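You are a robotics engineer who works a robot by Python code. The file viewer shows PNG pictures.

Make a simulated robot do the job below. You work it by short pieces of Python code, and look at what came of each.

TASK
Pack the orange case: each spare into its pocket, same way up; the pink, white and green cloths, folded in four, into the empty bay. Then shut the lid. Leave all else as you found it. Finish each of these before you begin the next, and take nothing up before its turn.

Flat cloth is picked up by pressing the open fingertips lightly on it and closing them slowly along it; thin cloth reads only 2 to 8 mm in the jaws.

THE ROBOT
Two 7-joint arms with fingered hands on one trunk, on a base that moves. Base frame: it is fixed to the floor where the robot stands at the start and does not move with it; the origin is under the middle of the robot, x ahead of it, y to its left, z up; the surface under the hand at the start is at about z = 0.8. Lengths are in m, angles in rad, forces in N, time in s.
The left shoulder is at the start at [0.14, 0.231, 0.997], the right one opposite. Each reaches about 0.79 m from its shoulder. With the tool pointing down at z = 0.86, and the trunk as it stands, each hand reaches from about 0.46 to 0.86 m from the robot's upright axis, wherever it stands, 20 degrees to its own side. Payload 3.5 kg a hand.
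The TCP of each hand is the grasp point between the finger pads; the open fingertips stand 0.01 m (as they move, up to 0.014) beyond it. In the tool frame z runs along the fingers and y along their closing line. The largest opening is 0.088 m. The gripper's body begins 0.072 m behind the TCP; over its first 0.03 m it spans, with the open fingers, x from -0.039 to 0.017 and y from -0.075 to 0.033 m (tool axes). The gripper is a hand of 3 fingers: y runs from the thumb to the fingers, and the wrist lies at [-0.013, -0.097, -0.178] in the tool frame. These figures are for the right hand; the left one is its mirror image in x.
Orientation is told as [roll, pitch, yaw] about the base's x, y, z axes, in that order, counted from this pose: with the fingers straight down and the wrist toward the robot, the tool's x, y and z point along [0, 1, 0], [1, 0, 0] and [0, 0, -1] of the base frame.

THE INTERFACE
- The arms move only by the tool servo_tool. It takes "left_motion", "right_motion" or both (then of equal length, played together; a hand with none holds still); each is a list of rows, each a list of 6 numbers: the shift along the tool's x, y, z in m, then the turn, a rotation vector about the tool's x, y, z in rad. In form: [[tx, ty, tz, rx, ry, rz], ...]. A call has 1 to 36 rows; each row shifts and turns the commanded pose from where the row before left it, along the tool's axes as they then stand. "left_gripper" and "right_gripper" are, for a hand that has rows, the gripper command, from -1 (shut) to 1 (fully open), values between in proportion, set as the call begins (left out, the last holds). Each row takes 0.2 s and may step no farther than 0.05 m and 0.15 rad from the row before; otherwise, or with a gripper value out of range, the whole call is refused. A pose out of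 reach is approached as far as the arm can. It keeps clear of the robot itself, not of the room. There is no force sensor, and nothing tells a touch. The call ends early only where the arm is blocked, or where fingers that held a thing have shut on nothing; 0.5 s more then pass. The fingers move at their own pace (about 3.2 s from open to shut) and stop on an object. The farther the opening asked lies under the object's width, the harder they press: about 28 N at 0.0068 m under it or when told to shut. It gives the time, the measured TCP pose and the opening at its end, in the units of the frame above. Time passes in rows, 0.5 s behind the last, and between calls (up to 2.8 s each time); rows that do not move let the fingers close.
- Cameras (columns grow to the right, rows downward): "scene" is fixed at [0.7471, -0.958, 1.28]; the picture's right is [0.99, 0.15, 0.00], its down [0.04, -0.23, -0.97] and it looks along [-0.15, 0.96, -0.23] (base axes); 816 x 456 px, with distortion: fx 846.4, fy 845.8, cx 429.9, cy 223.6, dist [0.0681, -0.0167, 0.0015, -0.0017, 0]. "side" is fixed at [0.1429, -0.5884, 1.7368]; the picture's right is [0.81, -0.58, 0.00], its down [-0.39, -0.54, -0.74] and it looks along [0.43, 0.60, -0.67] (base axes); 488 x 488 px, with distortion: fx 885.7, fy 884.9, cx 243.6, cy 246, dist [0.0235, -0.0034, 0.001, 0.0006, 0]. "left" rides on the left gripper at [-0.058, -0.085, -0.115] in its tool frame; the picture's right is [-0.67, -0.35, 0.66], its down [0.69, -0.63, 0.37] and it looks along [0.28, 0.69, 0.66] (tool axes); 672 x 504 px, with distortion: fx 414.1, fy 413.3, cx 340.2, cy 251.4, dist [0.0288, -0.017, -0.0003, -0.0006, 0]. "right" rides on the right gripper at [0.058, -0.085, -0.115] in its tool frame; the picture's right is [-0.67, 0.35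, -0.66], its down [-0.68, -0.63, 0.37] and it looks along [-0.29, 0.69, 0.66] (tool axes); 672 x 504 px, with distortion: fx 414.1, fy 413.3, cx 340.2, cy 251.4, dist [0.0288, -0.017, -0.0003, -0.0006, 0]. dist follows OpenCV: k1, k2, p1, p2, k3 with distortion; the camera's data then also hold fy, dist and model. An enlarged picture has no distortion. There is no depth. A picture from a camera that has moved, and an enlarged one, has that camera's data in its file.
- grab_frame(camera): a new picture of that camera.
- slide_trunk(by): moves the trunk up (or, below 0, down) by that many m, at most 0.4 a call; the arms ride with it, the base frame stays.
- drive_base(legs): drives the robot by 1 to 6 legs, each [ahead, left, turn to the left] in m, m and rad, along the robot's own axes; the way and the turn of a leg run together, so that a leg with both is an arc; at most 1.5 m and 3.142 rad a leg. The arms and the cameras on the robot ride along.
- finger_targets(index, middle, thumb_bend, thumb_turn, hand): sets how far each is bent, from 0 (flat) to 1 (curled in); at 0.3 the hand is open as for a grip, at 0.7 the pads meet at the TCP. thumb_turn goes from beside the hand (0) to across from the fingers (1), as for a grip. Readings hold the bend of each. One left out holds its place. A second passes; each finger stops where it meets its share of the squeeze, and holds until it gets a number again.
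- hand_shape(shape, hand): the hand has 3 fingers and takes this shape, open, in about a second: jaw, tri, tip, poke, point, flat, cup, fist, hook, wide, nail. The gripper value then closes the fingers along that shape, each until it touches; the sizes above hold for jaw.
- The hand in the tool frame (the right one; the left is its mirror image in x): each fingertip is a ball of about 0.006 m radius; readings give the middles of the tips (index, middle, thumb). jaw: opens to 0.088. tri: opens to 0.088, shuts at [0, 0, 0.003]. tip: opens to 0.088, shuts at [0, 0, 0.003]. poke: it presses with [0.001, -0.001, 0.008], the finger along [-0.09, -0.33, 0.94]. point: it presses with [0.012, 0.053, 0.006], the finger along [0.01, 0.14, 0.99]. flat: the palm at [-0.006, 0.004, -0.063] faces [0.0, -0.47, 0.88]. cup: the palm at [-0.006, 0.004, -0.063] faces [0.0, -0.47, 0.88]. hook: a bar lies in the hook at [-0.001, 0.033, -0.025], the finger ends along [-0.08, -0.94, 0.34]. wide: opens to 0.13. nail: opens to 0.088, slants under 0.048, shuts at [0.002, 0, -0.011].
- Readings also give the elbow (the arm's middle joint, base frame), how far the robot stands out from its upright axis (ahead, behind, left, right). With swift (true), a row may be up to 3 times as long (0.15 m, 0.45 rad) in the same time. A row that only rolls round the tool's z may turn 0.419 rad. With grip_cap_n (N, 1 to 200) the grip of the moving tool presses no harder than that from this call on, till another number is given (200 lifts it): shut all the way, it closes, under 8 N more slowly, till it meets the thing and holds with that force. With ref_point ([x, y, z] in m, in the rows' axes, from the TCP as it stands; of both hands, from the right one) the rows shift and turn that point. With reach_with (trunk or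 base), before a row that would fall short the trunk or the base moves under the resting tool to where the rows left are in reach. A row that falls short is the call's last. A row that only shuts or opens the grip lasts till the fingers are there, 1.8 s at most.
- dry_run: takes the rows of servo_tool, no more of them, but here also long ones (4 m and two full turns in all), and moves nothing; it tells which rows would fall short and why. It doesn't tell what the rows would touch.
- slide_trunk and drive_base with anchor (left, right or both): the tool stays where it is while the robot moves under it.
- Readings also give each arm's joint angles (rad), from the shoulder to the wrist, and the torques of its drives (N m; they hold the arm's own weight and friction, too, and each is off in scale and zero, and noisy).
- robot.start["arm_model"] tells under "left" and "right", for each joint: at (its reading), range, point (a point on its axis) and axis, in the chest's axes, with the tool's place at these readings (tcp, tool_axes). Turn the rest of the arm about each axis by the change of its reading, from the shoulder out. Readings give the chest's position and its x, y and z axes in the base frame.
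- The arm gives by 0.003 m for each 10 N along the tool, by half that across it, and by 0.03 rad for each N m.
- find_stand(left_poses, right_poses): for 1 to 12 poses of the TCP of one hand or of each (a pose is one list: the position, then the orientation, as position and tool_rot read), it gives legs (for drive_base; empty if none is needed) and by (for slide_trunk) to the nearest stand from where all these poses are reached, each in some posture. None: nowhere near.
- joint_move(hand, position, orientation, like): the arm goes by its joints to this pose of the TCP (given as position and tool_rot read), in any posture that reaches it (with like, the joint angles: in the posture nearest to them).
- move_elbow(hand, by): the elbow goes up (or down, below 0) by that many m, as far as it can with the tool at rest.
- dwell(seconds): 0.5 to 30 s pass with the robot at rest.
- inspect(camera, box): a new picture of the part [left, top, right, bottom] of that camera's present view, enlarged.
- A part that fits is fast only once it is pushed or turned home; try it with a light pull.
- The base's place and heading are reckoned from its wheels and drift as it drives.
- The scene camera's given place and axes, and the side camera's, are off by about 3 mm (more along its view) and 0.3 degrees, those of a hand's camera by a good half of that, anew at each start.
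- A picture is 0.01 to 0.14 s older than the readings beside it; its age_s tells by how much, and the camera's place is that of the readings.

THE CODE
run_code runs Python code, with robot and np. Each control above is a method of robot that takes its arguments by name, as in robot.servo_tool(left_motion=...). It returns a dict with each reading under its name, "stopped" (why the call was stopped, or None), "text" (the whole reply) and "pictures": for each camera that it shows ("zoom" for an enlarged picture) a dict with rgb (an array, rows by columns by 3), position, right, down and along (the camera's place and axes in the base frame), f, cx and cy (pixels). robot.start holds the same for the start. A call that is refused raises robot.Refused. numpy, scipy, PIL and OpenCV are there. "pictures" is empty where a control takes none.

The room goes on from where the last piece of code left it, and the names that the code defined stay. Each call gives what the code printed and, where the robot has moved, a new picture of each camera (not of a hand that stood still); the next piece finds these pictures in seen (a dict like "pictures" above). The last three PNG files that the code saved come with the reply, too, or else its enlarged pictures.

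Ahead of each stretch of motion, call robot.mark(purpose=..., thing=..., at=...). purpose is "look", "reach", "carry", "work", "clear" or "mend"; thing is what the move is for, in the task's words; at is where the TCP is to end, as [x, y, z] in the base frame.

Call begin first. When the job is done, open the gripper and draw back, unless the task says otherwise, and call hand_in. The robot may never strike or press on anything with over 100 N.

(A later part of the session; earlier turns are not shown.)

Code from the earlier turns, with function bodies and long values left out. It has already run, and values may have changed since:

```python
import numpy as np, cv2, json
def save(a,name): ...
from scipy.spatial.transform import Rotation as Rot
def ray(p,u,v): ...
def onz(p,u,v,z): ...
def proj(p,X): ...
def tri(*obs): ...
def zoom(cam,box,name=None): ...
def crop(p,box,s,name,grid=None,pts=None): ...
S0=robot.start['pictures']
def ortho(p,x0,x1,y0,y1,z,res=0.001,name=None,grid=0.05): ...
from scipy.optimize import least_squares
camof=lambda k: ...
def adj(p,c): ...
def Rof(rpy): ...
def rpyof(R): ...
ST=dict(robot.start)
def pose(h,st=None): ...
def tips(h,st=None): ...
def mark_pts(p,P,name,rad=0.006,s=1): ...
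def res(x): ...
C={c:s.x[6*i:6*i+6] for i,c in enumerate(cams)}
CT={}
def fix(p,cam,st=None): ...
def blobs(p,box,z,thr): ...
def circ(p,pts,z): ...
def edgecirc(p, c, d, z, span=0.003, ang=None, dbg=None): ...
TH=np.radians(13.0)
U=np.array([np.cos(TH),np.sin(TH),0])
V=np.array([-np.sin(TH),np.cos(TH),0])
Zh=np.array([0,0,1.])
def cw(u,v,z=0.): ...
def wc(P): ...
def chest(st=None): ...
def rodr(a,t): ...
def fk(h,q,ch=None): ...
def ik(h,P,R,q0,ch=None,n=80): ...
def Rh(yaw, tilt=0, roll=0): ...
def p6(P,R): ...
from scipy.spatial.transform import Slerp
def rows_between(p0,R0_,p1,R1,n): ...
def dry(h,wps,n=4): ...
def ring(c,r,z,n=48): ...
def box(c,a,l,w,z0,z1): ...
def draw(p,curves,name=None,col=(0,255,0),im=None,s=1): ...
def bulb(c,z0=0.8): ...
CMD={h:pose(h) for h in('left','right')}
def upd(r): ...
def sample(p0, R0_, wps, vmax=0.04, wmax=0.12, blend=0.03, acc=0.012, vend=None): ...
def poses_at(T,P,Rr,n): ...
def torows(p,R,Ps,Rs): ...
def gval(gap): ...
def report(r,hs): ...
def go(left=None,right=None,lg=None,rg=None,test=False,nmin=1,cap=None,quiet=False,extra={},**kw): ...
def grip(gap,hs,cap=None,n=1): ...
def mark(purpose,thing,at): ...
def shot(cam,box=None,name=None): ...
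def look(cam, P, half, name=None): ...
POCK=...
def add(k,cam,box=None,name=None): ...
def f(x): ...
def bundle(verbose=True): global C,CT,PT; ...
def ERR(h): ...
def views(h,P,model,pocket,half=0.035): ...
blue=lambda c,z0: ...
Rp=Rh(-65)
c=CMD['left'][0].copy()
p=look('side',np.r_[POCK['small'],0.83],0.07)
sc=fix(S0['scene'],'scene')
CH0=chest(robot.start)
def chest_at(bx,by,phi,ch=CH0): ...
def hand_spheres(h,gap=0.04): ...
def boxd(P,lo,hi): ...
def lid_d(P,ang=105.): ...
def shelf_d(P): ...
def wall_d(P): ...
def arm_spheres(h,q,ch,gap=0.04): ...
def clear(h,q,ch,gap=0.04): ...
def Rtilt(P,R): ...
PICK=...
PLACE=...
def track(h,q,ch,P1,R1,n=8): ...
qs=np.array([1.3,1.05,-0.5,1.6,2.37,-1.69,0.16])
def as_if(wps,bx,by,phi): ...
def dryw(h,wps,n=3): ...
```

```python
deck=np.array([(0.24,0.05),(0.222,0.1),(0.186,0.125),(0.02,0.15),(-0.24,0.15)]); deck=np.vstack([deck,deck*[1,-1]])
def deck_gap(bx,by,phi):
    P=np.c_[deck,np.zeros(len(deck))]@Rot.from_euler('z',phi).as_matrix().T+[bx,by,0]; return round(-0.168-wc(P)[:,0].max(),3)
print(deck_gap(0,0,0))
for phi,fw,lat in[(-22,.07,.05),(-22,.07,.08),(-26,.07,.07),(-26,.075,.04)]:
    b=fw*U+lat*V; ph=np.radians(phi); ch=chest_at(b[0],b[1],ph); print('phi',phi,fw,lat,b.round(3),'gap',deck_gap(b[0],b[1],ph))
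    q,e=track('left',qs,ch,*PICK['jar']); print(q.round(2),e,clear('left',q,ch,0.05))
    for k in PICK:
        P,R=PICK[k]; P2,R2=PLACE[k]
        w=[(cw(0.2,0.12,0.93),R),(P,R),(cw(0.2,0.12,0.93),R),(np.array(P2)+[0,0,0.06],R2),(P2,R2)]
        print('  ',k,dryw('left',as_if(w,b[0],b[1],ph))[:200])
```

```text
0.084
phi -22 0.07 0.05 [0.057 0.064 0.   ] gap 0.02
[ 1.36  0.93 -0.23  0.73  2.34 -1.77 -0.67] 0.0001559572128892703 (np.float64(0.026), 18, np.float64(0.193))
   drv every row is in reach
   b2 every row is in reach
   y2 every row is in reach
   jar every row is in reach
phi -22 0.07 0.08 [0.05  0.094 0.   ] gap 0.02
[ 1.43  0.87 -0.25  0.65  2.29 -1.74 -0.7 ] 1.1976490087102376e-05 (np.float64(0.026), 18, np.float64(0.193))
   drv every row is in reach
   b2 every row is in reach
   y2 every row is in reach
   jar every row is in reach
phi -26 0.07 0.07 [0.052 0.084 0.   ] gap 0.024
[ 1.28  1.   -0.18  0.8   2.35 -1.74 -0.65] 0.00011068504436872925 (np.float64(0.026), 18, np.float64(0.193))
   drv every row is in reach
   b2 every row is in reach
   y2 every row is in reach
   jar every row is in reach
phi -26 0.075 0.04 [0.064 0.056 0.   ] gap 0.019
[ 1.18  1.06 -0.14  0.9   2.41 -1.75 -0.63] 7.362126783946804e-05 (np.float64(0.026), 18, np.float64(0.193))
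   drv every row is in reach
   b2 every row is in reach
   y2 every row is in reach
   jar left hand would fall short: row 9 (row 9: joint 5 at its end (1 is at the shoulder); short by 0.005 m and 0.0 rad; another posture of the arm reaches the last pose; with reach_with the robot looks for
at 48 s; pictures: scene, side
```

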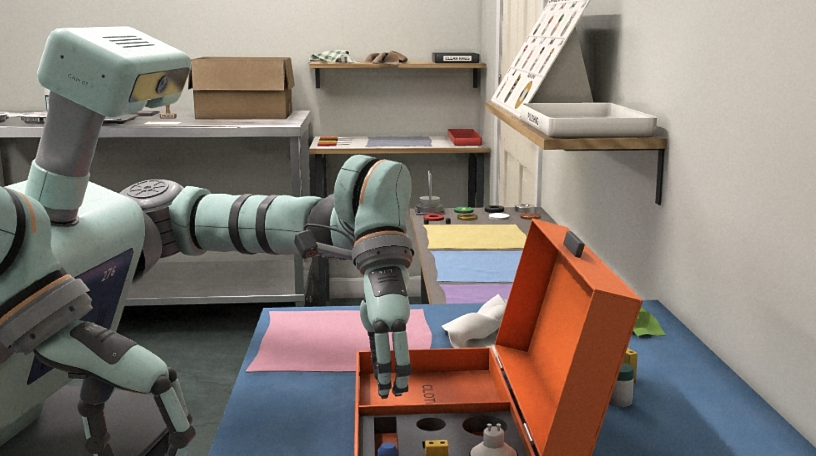

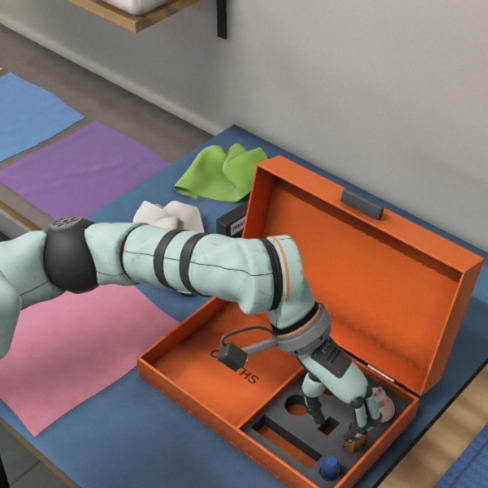

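```python
REG=np.zeros(3)   # odometry -> my map: x,y,heading
RAW=dict(ST)
def regT():
    return np.array([REG[0],REG[1],0.]),Rot.from_euler('z',REG[2]).as_matrix()
def remap():
    t,Rz=regT()
    for k,v in RAW.items(): ST[k]=v
    for h in('left','right'):
        ST[h+'_position']=list(t+Rz@np.array(RAW[h+'_position'])); ST[h+'_tool_rot']=list(rpyof(Rz@Rof(RAW[h+'_tool_rot'])))
        ST[h+'_elbow']=list(t+Rz@np.array(RAW[h+'_elbow']))
    ST['chest position']=list(t+Rz@np.array(RAW['chest position'])); ST['chest axes']=(Rz@np.array(RAW['chest axes']).T).T.tolist()
    x,y,a=RAW['robot x, y, heading']; b=t+Rz@[x,y,0]; ST['robot x, y, heading']=[b[0],b[1],a+REG[2]]
def upd(r):
    for k,v in r.items():
        if k not in('pictures','text'): RAW[k]=v
    remap(); return r
def fix(p,cam,st=None):
    if cam in('scene','side'): return adj(p,C[cam])
    if st is None:
        t,Rz=regT(); p=dict(p); p['position']=t+Rz@np.array(p['position'])
        for k in('right','down','along'): p[k]=Rz@np.array(p[k])
    R=pose(cam,st)[1]; return adj(p,np.r_[R@CT[cam][:3],R@CT[cam][3:]])
def resync():
    for h in('left','right'): CMD[h]=pose(h)
def leg_to(bx,by,phi):
    x,y,a=ST['robot x, y, heading']; th=phi-a; d=Rot.from_euler('z',-a).as_matrix()[:2,:2]@[bx-x,by-y]
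    if abs(th)>1e-6: d=np.linalg.solve(np.array([[np.sin(th),-(1-np.cos(th))],[1-np.cos(th),np.sin(th)]])/th,d)
    return [float(d[0]),float(d[1]),float(th)]
PB=shot('left')
b=0.068*U+0.06*V; lg=leg_to(b[0],b[1],np.radians(-23)); print(lg)
mark('reach','spare driver',[0.767,0.282,0.841])
r=upd(robot.drive_base(legs=[lg],anchor='left')); print(r['text'])
resync()
def pockets(): return [ring(POCK['bigL'],.0261,.826),ring(POCK['med'],.0171,.826),ring(POCK['small'],.0121,.826),box(POCK['p1'],TH,.026,.016,.826,.826)[0],box(POCK['long'],TH,.026,.092,.826,.826)[0]]
PA=shot('left'); draw(PB,pockets(),'a.png',s=1.5); draw(PA,pockets(),'b.png',s=1.5)
```

```text
[0.03783332480492965, 0.08052447071306658, -0.4044257279586958]
time_s: 51.3
left_position: [0.5796, -0.1541, 0.9222]
left_tool_rot: [0.005, 0.002, -1.126]
left_finger_gap: 0.0279
left_shape: jaw
left_bend: [0.58, 0.58, 0.56, 1.0]
left_fingertips: [[-0.0048, 0.0193, 0.0038], [0.0089, 0.0197, 0.0033], [0.0004, -0.0196, 0.0013]]
left_joint angles: [1.817, 0.808, -0.908, 1.78, 1.784, -1.665, 1.126]
left_joint torques: [13.36, 3.89, 5.34, -0.07, -0.09, 0.12, 0.05]
left_elbow: [0.574, 0.21, 1.005]
right_position: [0.3004, -0.4669, 0.9524]
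right_tool_rot: [0.005, -0.002, -0.387]
right_finger_gap: 0.031
right_shape: jaw
right_bend: [0.55, 0.55, 0.57, 1.0]
right_fingertips: [[0.0054, 0.0223, 0.0029], [-0.0095, 0.0222, 0.004], [-0.0003, -0.0224, 0.003]]
right_joint angles: [1.632, 2.356, -1.033, 2.26, -1.607, 1.164, -3.007]
right_joint torques: [1.5, 3.08, 5.03, -3.16, -0.07, -0.28, 0.17]
right_elbow: [-0.084, -0.411, 1.111]
trunk travel left (down, up): [-0.081, 0.373]
robot x, y, heading: [0.0446, 0.0719, -0.398]
stands out: [0.62, 0.25, 0.39, 0.57]
chest position: [0.127, 0.0383, 0.9861]
chest axes: [[0.8603, -0.3599, -0.361], [0.3864, 0.9223, 0.0012], [0.3325, -0.1405, 0.9326]]
at 51 s; pictures: scene, right, left, side, a.png, b.png
```

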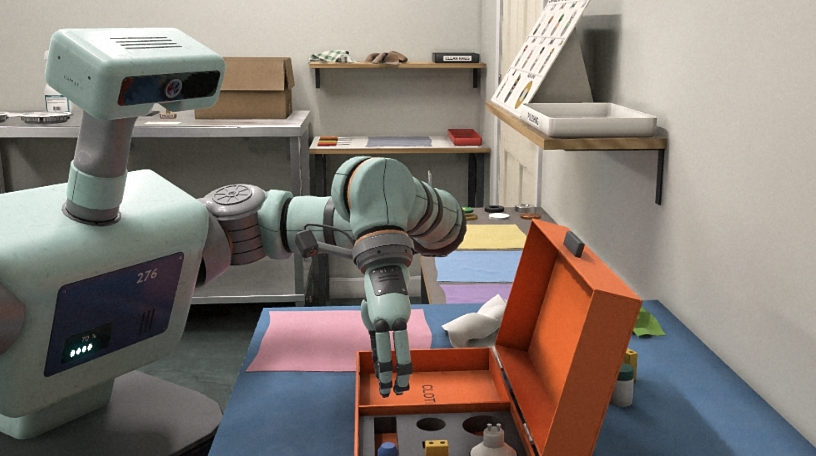

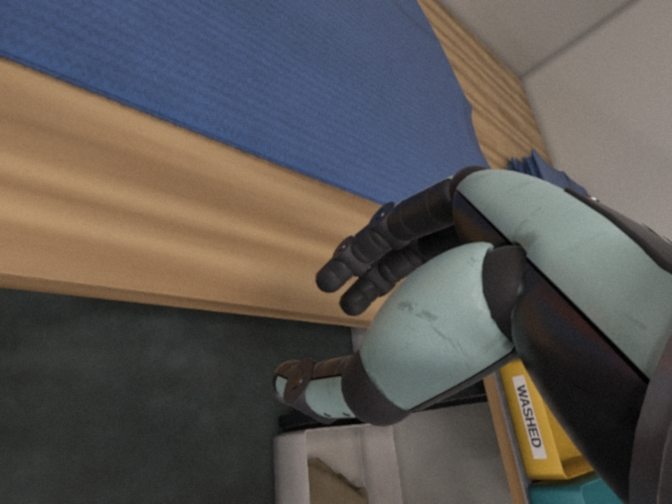

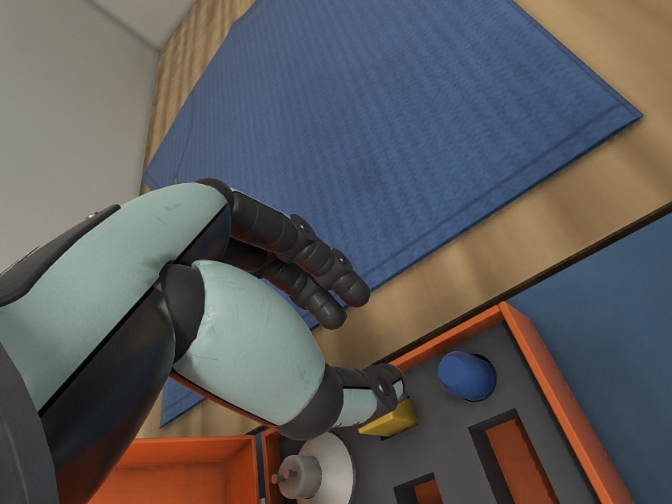

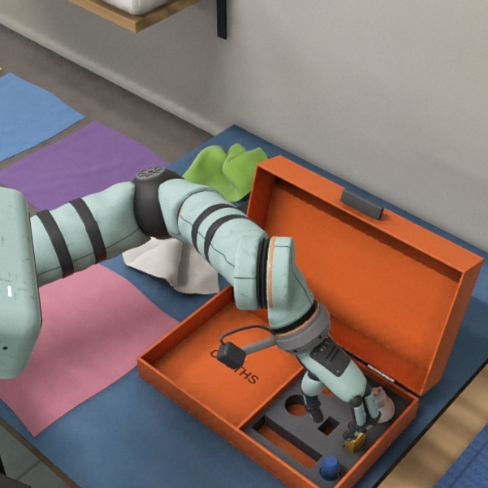

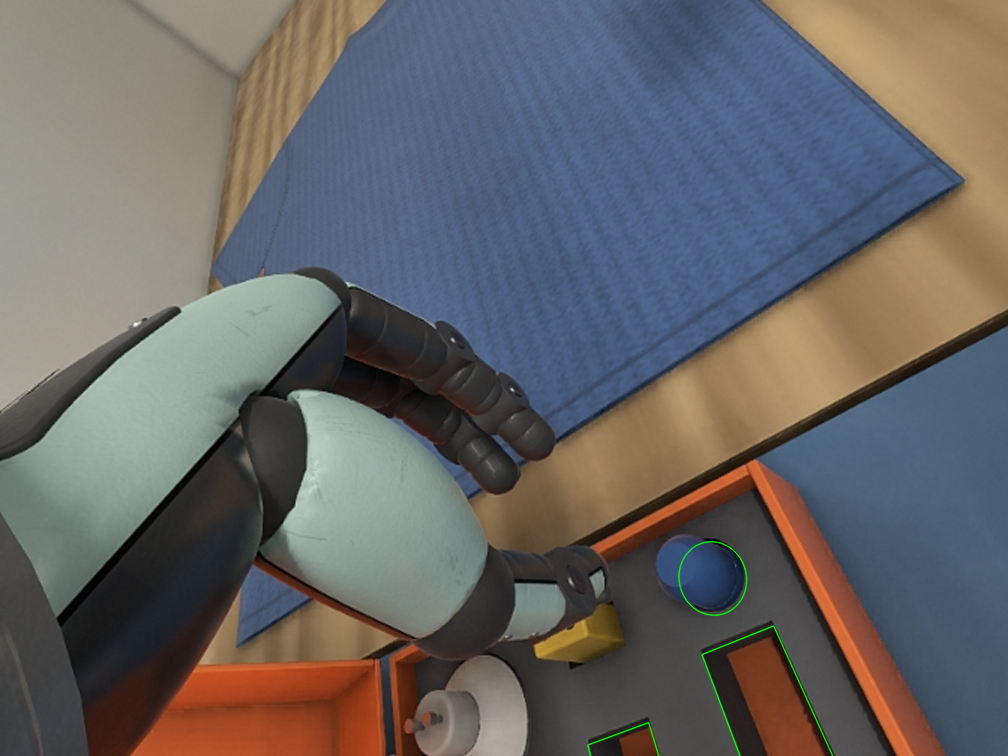

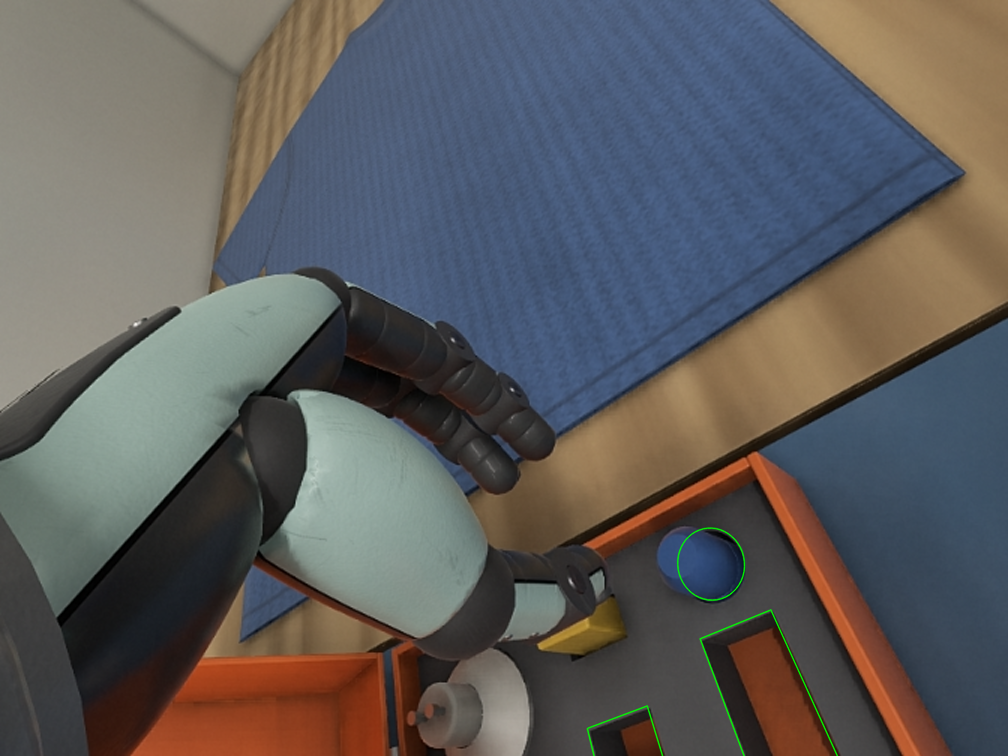

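```python
def chk(h,wps,gap=0.04,**kw):
    T,P,Rr=sample(*CMD[h],wps,**kw); Ps,Rs=poses_at(T,P,Rr,max(4,int(T[-1]))); q=np.array(ST[h+'_joint angles']); ch=chest(); best=(9,);sh=9;lo=9;em=0
    for i,(p,R) in enumerate(zip(Ps,Rs)):
        q,e=ik(h,p,R,q,ch,30); em=max(em,e); Cc,r=arm_spheres(h,q,ch,gap); d=lid_d(Cc)-r
        if d.min()<best[0]: best=(round(d.min(),3),'sphere',int(d.argmin()),'row',i)
        sh=min(sh,(shelf_d(Cc)-r).min()); lo=min(lo,(Cc[:,2]-r)[12:].min())
    print(h,'lid',best,'shelf %.3f lowest arm %.3f ikerr %.3f'%(sh,lo,em),q.round(2)); return best[0],sh
def safe(h,wps,gap=0.04,m=0.008,**kw):
    a,b=chk(h,wps,gap,**kw); r=go(**{h:wps},test=True,**kw); assert a>m and b>m and 'short' not in r['text']
dv=np.array([0.7665,0.281,0]); da=np.radians(6.4); Rd=Rh(-83.6); td=dv-Rd@[0.002,-0.001,0]
w=[(cw(0.10,0.085,0.95),Rh(-75)),(td+[0,0,0.915],Rd),(td+[0,0,0.872],Rd)]
safe('left',w,blend=0.07)
go(left=w,lg=0.042,blend=0.07)
dm=box(dv,da,.09,.024,.8005,.845)
p=look('left',dv+[0,0,0.83],0.08); draw(p,dm,'a.png'); PA=p
p=look('side',dv+[0,0,0.84],0.08); im=mark_pts(p,tips('left'),None,s=1.5); draw(p,dm,'b.png',im=im,s=1.5)
```

```text
left lid (np.float64(0.04), 'sphere', 6, 'row', 13) shelf 0.057 lowest arm 0.929 ikerr 0.000 [ 1.38  1.63 -0.92  1.16  2.79 -1.67 -0.68]
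19 rows: every row is in reach
left [0.7647 0.2794 0.8712] rpy [ -0.1   0.  -83.5] err mm [ 0.1 -0.4 -0.8] gap 0.0422 q [ 1.26  1.61 -0.76  1.19  2.74 -1.68 -0.62]
at 56 s; pictures: scene, left, side, a.png, b.png
```

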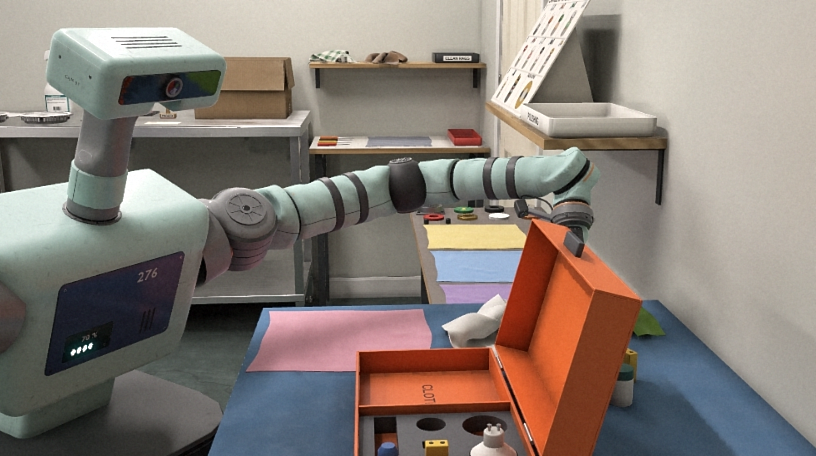

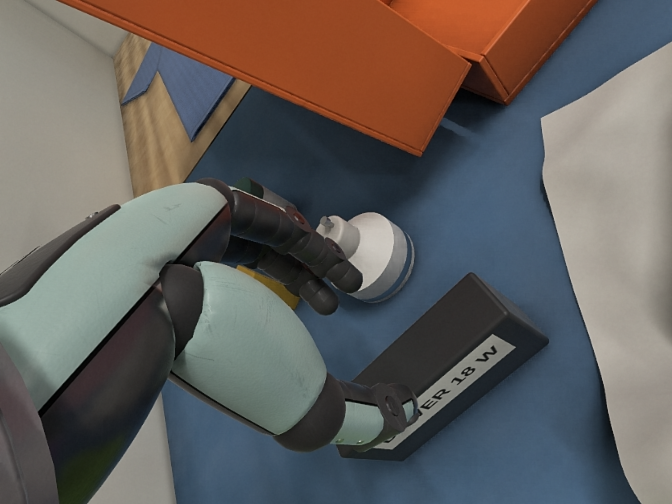

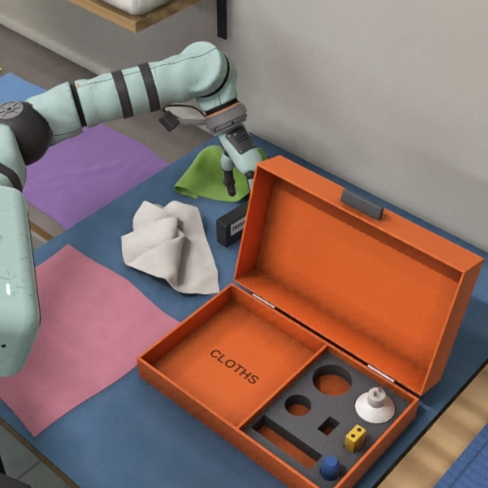

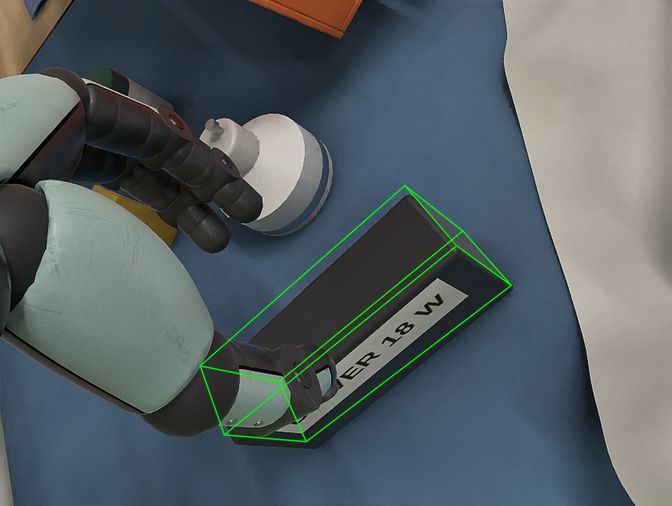

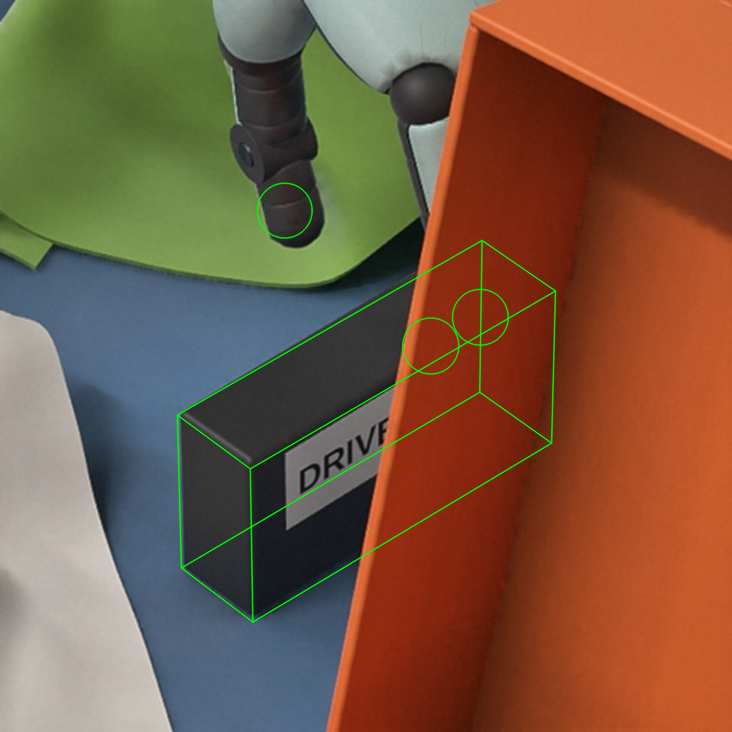

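```python
def edgefit(views,model,x0,span=10,it=3,sigma=1.0,prior=None):
    # views: list of (picture, [indices of model curves]); model(x)->list of (N,3) curves
    x=np.array(x0,float)
    for k in range(it):
        data=[]
        for p,idx in views:
            im=cv2.GaussianBlur(p['rgb'].astype(np.float32),(0,0),sigma); cur=model(x)
            for i in idx:
                uv=proj(p,cur[i]); t=np.gradient(uv,axis=0); t/=np.linalg.norm(t,axis=1)[:,None]+1e-9; n=np.c_[-t[:,1],t[:,0]]
                o=np.linspace(-span,span,int(4*span)+1); S=(uv[:,None]+o[None,:,None]*n[:,None]).astype(np.float32)
                v=cv2.remap(im,S[...,0],S[...,1],cv2.INTER_LINEAR); g=np.linalg.norm(v[:,2:]-v[:,:-2],axis=2); j=g.argmax(1)+1
                ok=(g.max(1)>2.5)&(uv[:,0]>2)&(uv[:,1]>2)&(uv[:,0]<im.shape[1]-2)&(uv[:,1]<im.shape[0]-2)
                data.append((p,i,S[np.arange(len(j)),j],n,ok))
        def f(x):
            cur=model(x); r=[(((proj(p,cur[i])-q)*n).sum(1))[ok] for p,i,q,n,ok in data]
            if prior is not None: r.append((x-np.array(x0))/np.array(prior))
            return np.concatenate(r)
        s=least_squares(f,x,loss='cauchy',x_scale=0.001); x=s.x; span=max(3,span*0.6)
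    return x,round(float(np.median(abs(s.fun))),2)
def seg(a,b,t0=0.08,t1=0.92,n=25): return np.array(a)+np.linspace(t0,t1,n)[:,None]*(np.array(b)-np.array(a))
def drv(x):
    B=box(x[:2],x[2],.0893,.0233,.8008,.8446); lo,hi=B[0],B[1]   # corners: far-left, far-right, near-right, near-left
    return [seg(hi[2],hi[1],0.05,0.75),seg(lo[3],lo[0]),seg(hi[2],lo[2],0.2,0.9),seg(lo[2],lo[3]),seg(lo[0],hi[0],.1,.7)]
x,e=edgefit([(PA,[0,1,2,3,4])],drv,[0.7665,0.2835,np.radians(7.5)],span=6); print(x[:2].round(4),np.degrees(x[2]),e); DX=x
im=draw(PA,drv(x))
b2=onz(PA,216,124,0.8565); print(b2, circ(PA,[(325,146),(334,175),(328,205),(305,229),(275,236)],0.8005))
draw(PA,bulb(circ(PA,[(325,146),(334,175),(328,205),(305,229),(275,236)],0.8005)[0],0.8005),'a.png',im=im)
print(ST['left_joint angles'])
```

```text
[0.7657 0.2841] 7.332944363420606 0.56
[0.76765896 0.20111183 0.8565    ] (array([0.774 , 0.2013]), np.float64(0.0471), array([ 0.0002, -0.0006,  0.0004, -0.    , -0.0001]))
[1.265, 1.613, -0.761, 1.192, 2.737, -1.684, -0.625]
at 56 s; pictures: a.png
```

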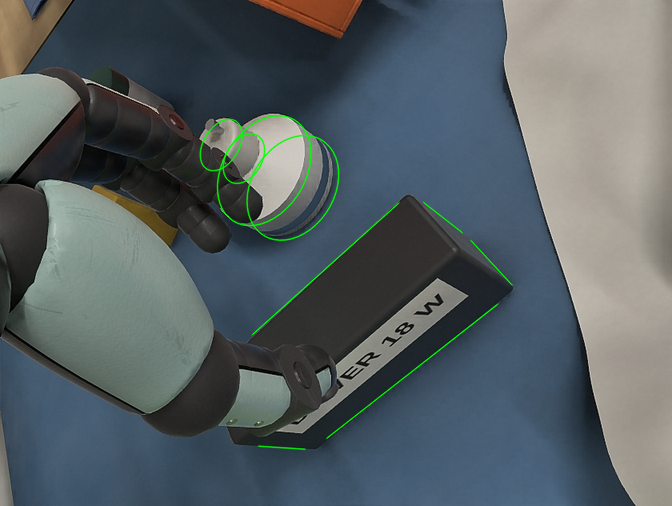

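```python
dv=np.array([DX[0],DX[1],0]); Rd=Rh(np.degrees(DX[2])-90); td=dv-Rd@[0.001,-0.001,0]; e=ERR('left')
go(left=[(td+[0,0,0.858]-e,Rd),(td+[0,0,0.840]-e,Rd)],vmax=0.015,blend=0.008)
grip(0,'left',cap=18)
PA=look('left',dv+[0,0,0.83],0.065)
x,e_=edgefit([(PA,[0,1,2,3,4])],drv,DX,span=8); print(x[:2].round(4),np.degrees(x[2]),e_); draw(PA,drv(x),'a.png')
p,R=pose('left'); off_t=R.T@(np.r_[x[:2],p[2]]-p); zg=p[2]-0.8005; dyaw=np.degrees(x[2]-ST['left_tool_rot'][2])-90; print(off_t,zg,dyaw)
Rp=Rh(13-dyaw); pk=np.r_[POCK['long'],0]; tp=pk-Rp@off_t
c=CMD['left'][0]
w=[([c[0],c[1],0.915],Rd),(cw(0.10,0.085,0.935),Rh(-55)),(tp+[0,0,0.925],Rp),(tp+[0,0,0.884],Rp)]
safe('left',w,blend=0.05)
```

```text
left [0.765  0.283  0.8404] rpy [ -0.1   0.  -83. ] err mm [ 0.2 -0.3 -0.4] gap 0.0422 q [ 1.18  1.61 -0.75  1.21  2.72 -1.6  -0.7 ]
left [0.7645 0.2829 0.84  ] rpy [ -0.1   0.  -83. ] err mm [-0.3 -0.4 -0.8] gap 0.0164 q [ 1.18  1.61 -0.75  1.21  2.72 -1.6  -0.7 ]
  tips [[-0.0053, 0.0103, 0.0023], [0.0091, 0.0113, 0.0022], [0.0004, -0.0195, 0.0016]]
[0.7658 0.2846] 8.017305267669695 0.54
[ 1.48686692e-03 -1.53236605e-03 -2.97373781e-06] 0.03949999999999998 1.0388897821259917
left lid (np.float64(0.042), 'sphere', 2, 'row', 4) shelf 0.053 lowest arm 0.912 ikerr 0.130 [-0.77  2.55  1.47  2.01  1.87 -1.72  2.62]
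21 rows: every row is in reach
at 59 s; pictures: scene, left, side, a.png
```

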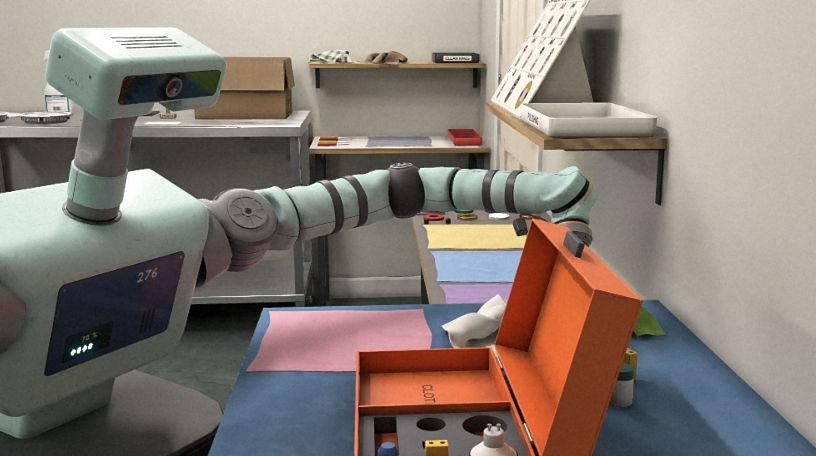

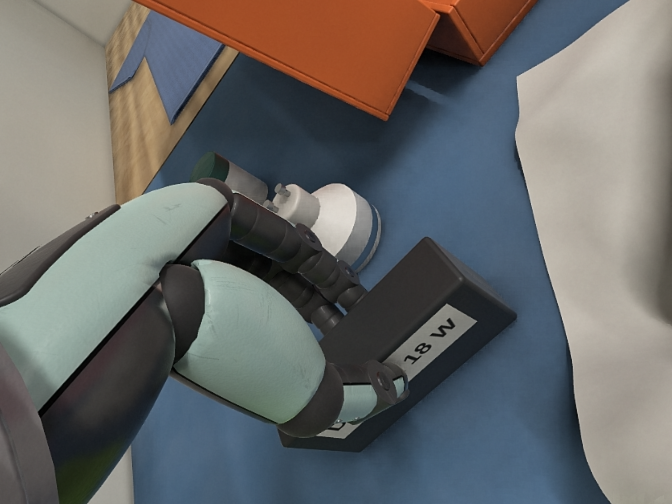

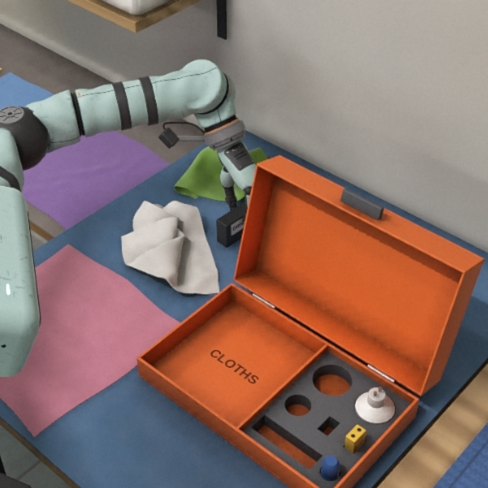

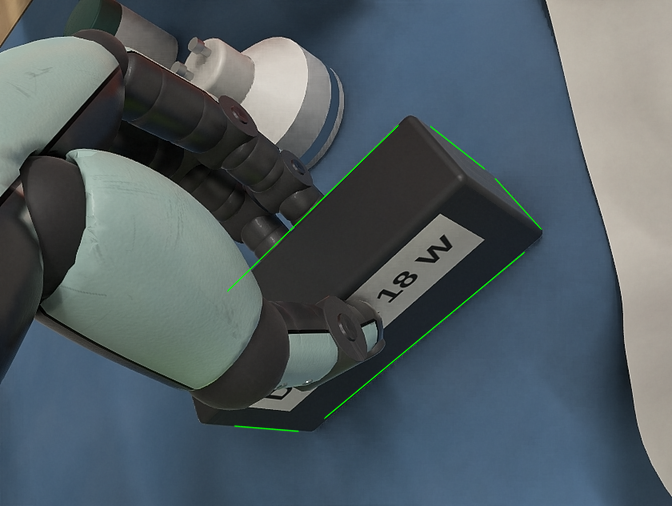

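```python
mark('carry','spare driver',tp+[0,0,0.85])
go(left=w,blend=0.05)
p,R=pose('left'); bc=p+R@off_t; z0=p[2]-zg; an=ST['left_tool_rot'][2]+np.radians(90+dyaw); print(wc(bc)-wc(pk),z0,np.degrees(an),ST['left_elbow'])
VW=views('left',np.r_[bc[:2],0.85],box(bc,an,.09,.024,z0,z0+.044),box(pk,TH,.026,.092,.826,.826)[:1],half=0.06)
```

```text
left [ 0.567  -0.094   0.8838] rpy [ 0.2  0.1 11.9] err mm [-1.  -0.8 -0.2] gap 0.0155 q [ 2.29  0.78 -1.57  1.9   2.13 -2.11  2.89]
[-1.15189648e-03 -5.15729376e-04  8.83810499e-01] 0.8443 102.95641192084712 [np.float64(0.541), np.float64(0.173), np.float64(1.119)]
at 66 s; pictures: scene, left, side, a.png, b.png, c.png
```

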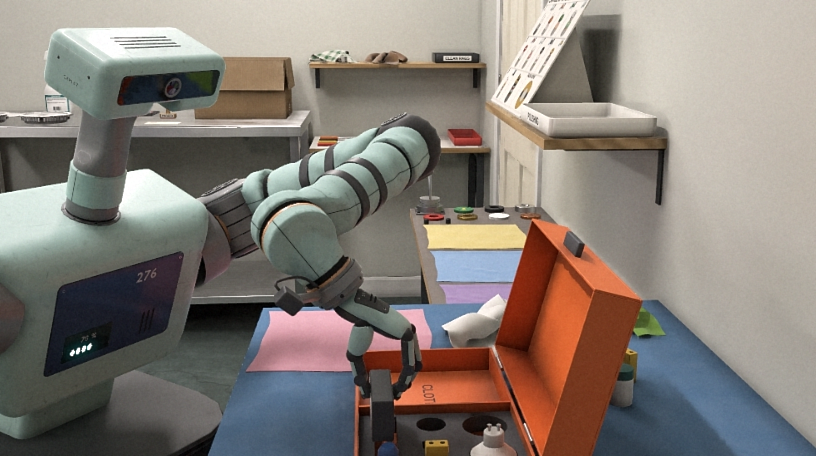

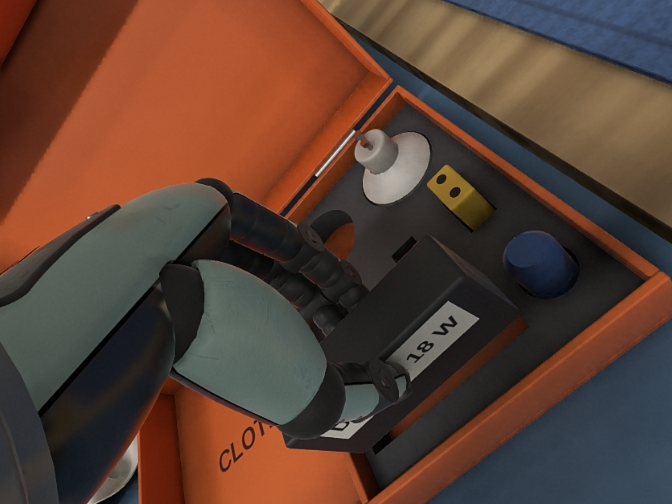

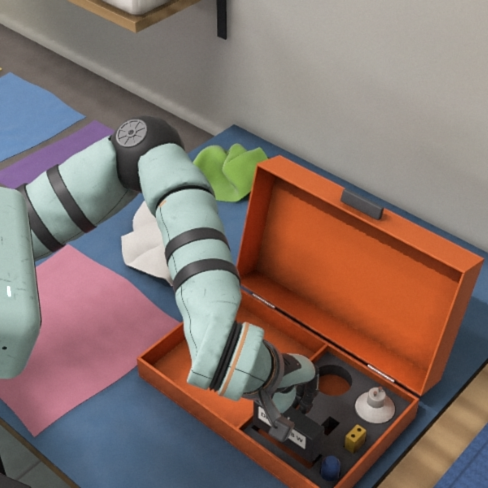

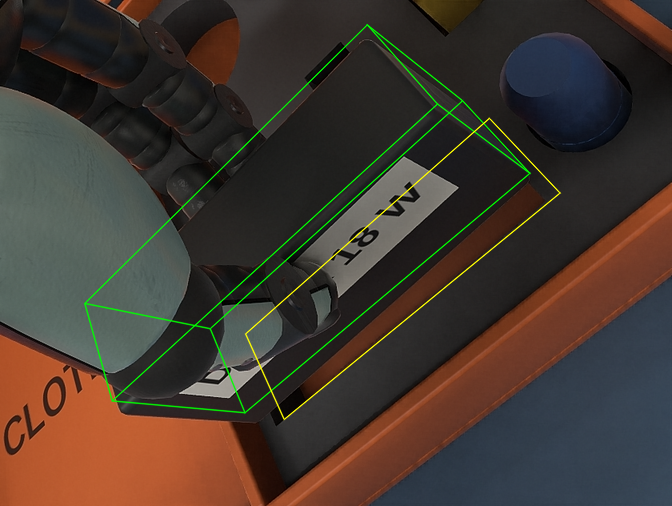

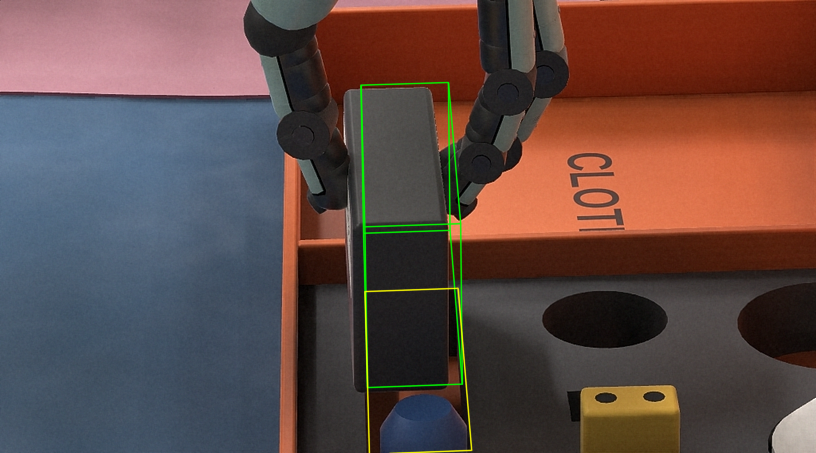

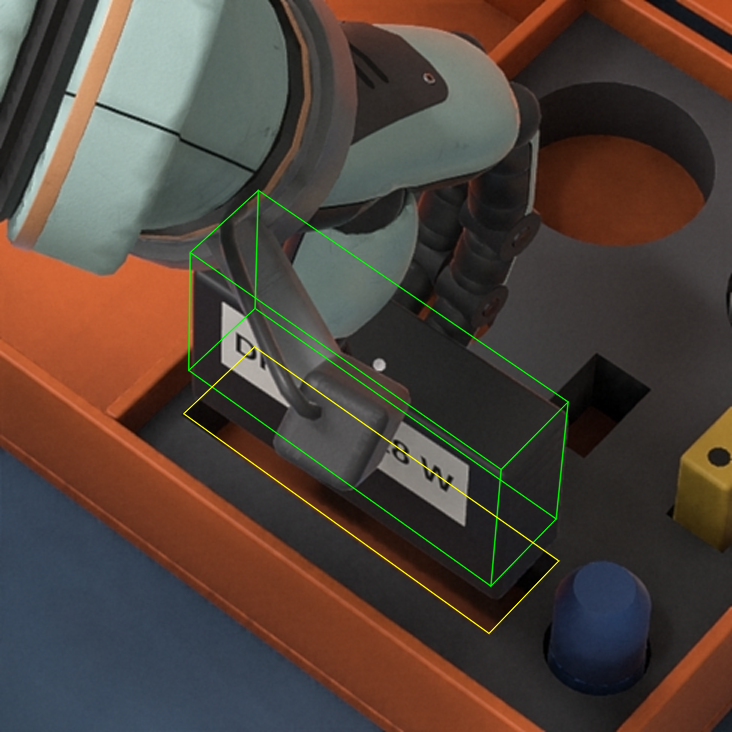

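```python
def bright(p,g=0.5):
    q=dict(p); q['rgb']=(255*(p['rgb']/255.)**g).astype(np.uint8); return q
def boxpts(x,l,w,h):
    # x: bottom centre(3), rotvec(3) after yaw TH; returns corner(su,sv,sz)
    Rm=Rot.from_rotvec(x[3:6]).as_matrix()@np.c_[U,V,Zh]
    return lambda a,b,c: x[:3]+Rm@np.array([a*l/2,b*w/2,c*h])
HP=bright(VW[0]); SP=bright(look('scene',np.r_[bc[:2],0.865],0.04)); DP=bright(look('side',np.r_[bc[:2],0.855],0.065))
pkm=lambda x:[seg(*box(pk+[x[0],x[1],0],TH+x[2],.026,.092,.826,.826)[0][i:i+2]) for i in range(4)]
x0=np.r_[bc[:2]-0.0035*U[:2]-0.001*V[:2],z0,0,0,0]
def dmod(x):
    c=boxpts(x,.0235,.0895,.044)
    return [seg(c(-1,1,1),c(1,1,1),.15,.85),seg(c(1,1,1),c(1,-1,1),.05,.3),seg(c(1,1,1),c(1,-1,1),.75,.95),seg(c(1,-1,1),c(1,-1,0)),seg(c(-1,-1,0),c(1,-1,0),.1,.9),seg(c(-1,1,1),c(-1,1,0),.05,.4),seg(c(-1,1,0),c(-1,-1,0)),seg(c(-1,1,1),c(-1,1,0),.3,.9),seg(c(1,1,1),c(1,-1,1),.6,.95)]
draw(HP,dmod(x0)+pkm([0,0,0]),'a.png',s=1.5);draw(SP,dmod(x0),'b.png');draw(DP,dmod(x0)+pkm([0,0,0]),'c.png',s=2)
```

```text
at 66 s; pictures: a.png, b.png, c.png
```

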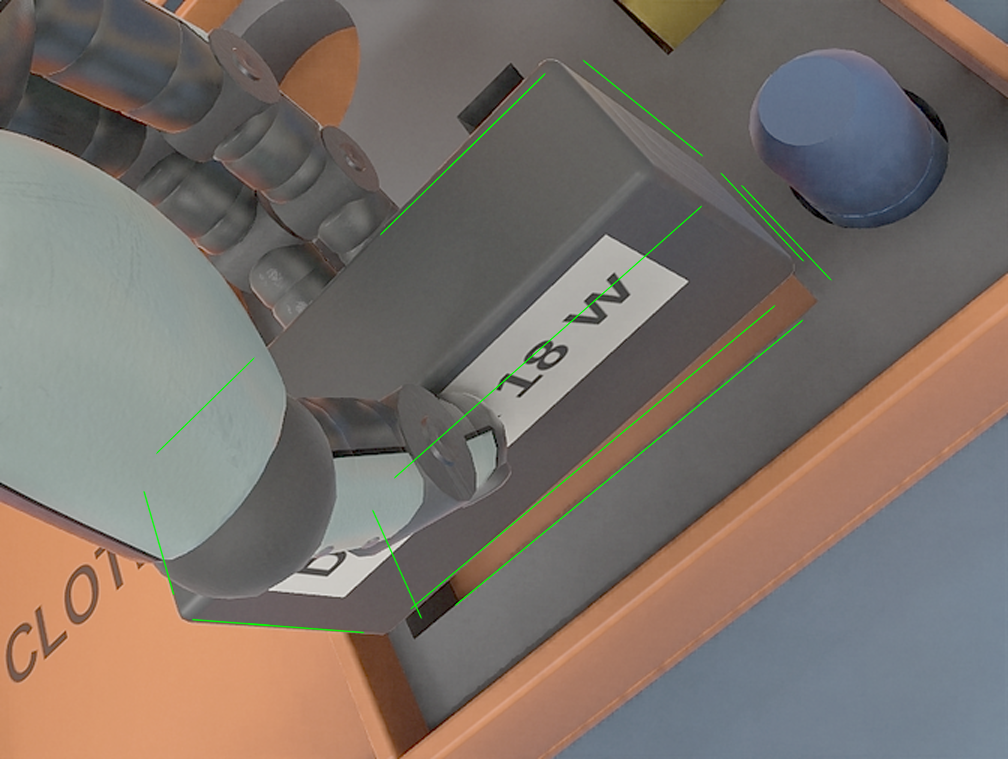

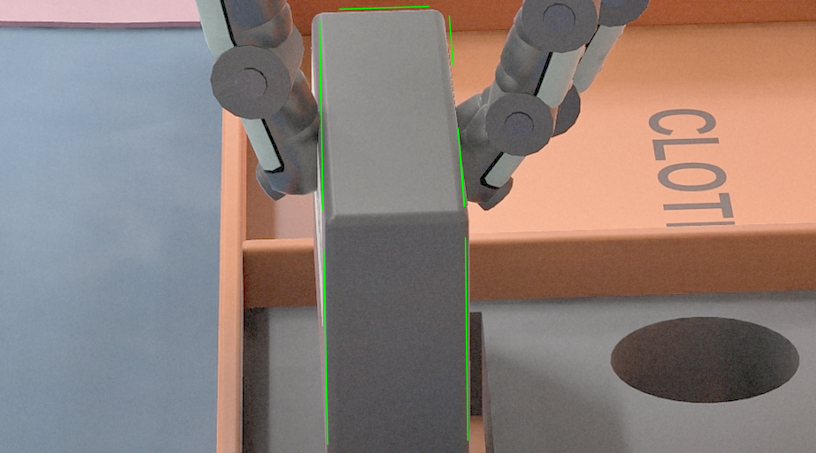

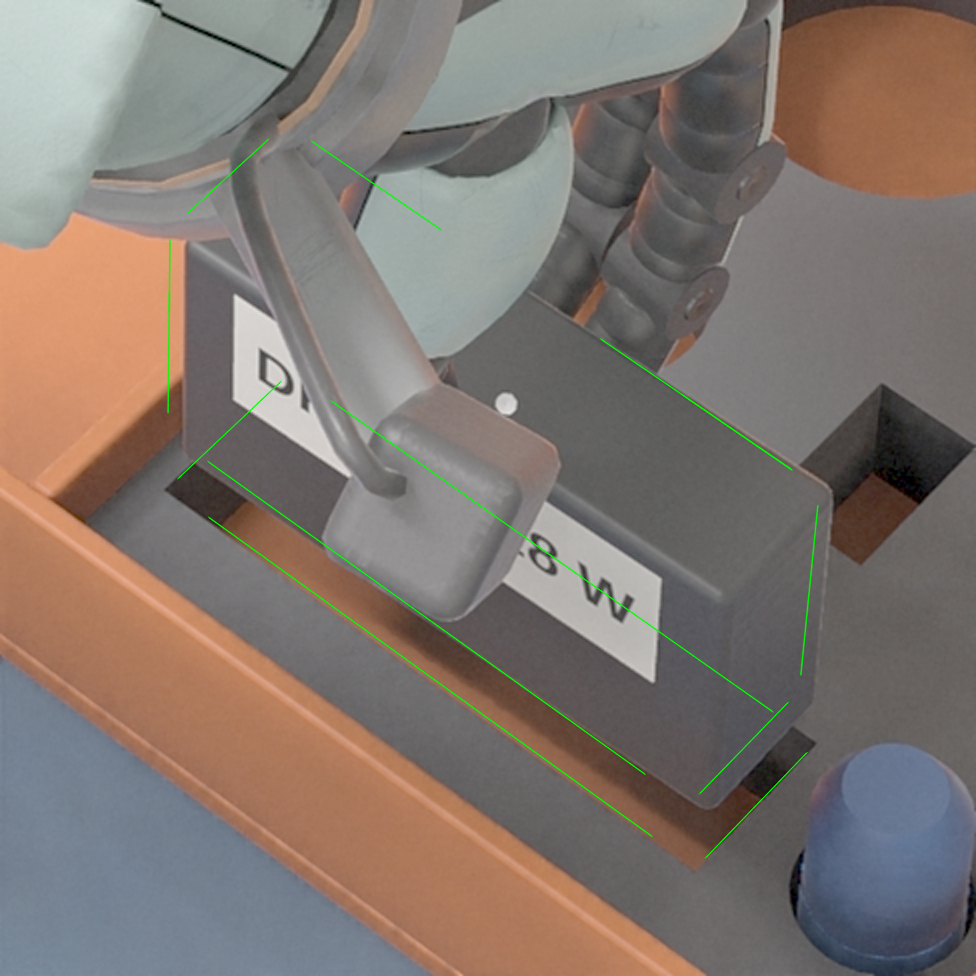

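```python
def dmod2(x):
    a=dmod(x[:6]); o=np.array([x[6],x[7],0]); B=box(pk,TH,.026,.092,.826,.826)[0]  # far-left, far-right, near-right, near-left
    pkc=[seg(B[3],B[2],.05,.95),seg(B[3],B[0],.05,.25,8),seg(B[2],B[1],.05,.2,8)]
    return a+[c+o for c in a]+[c+o for c in pkc]
x0=np.r_[bc[:2]-0.0035*U[:2]-0.004*V[:2],z0,0,0,0,-0.002*0,0]
x0[6:8]=(0.0005*U+0.003*V)[:2]
x,e_=edgefit([(SP,[0,1,2,3,5]),(DP,[8,3,4,7,6]),(HP,[9+8,9+3,9+4,9+6,9+7,18,19,20])],dmod2,x0,span=7,it=4,prior=[.01,.01,.002,.05,.05,.05,.005,.005])
print('rel pocket uvz',(wc(x[:3])-wc(pk)).round(4),'rot deg (u,v,z)',np.degrees([x[3:6]@U,x[3:6]@V,x[5]]).round(2),'hand offset',np.array([x[6:8]@U[:2],x[6:8]@V[:2]]).round(4),e_)
m=dmod2(x); draw(HP,m[9:],'a.png',s=1.5);draw(SP,m[:9],'b.png');draw(DP,m[:9],'c.png',s=2); DF=x
```

```text
rel pocket uvz [-0.0052 -0.0043  0.8448] rot deg (u,v,z) [0.2  0.49 1.08] hand offset [0.0008 0.0038] 0.69
at 66 s; pictures: a.png, b.png, c.png
```

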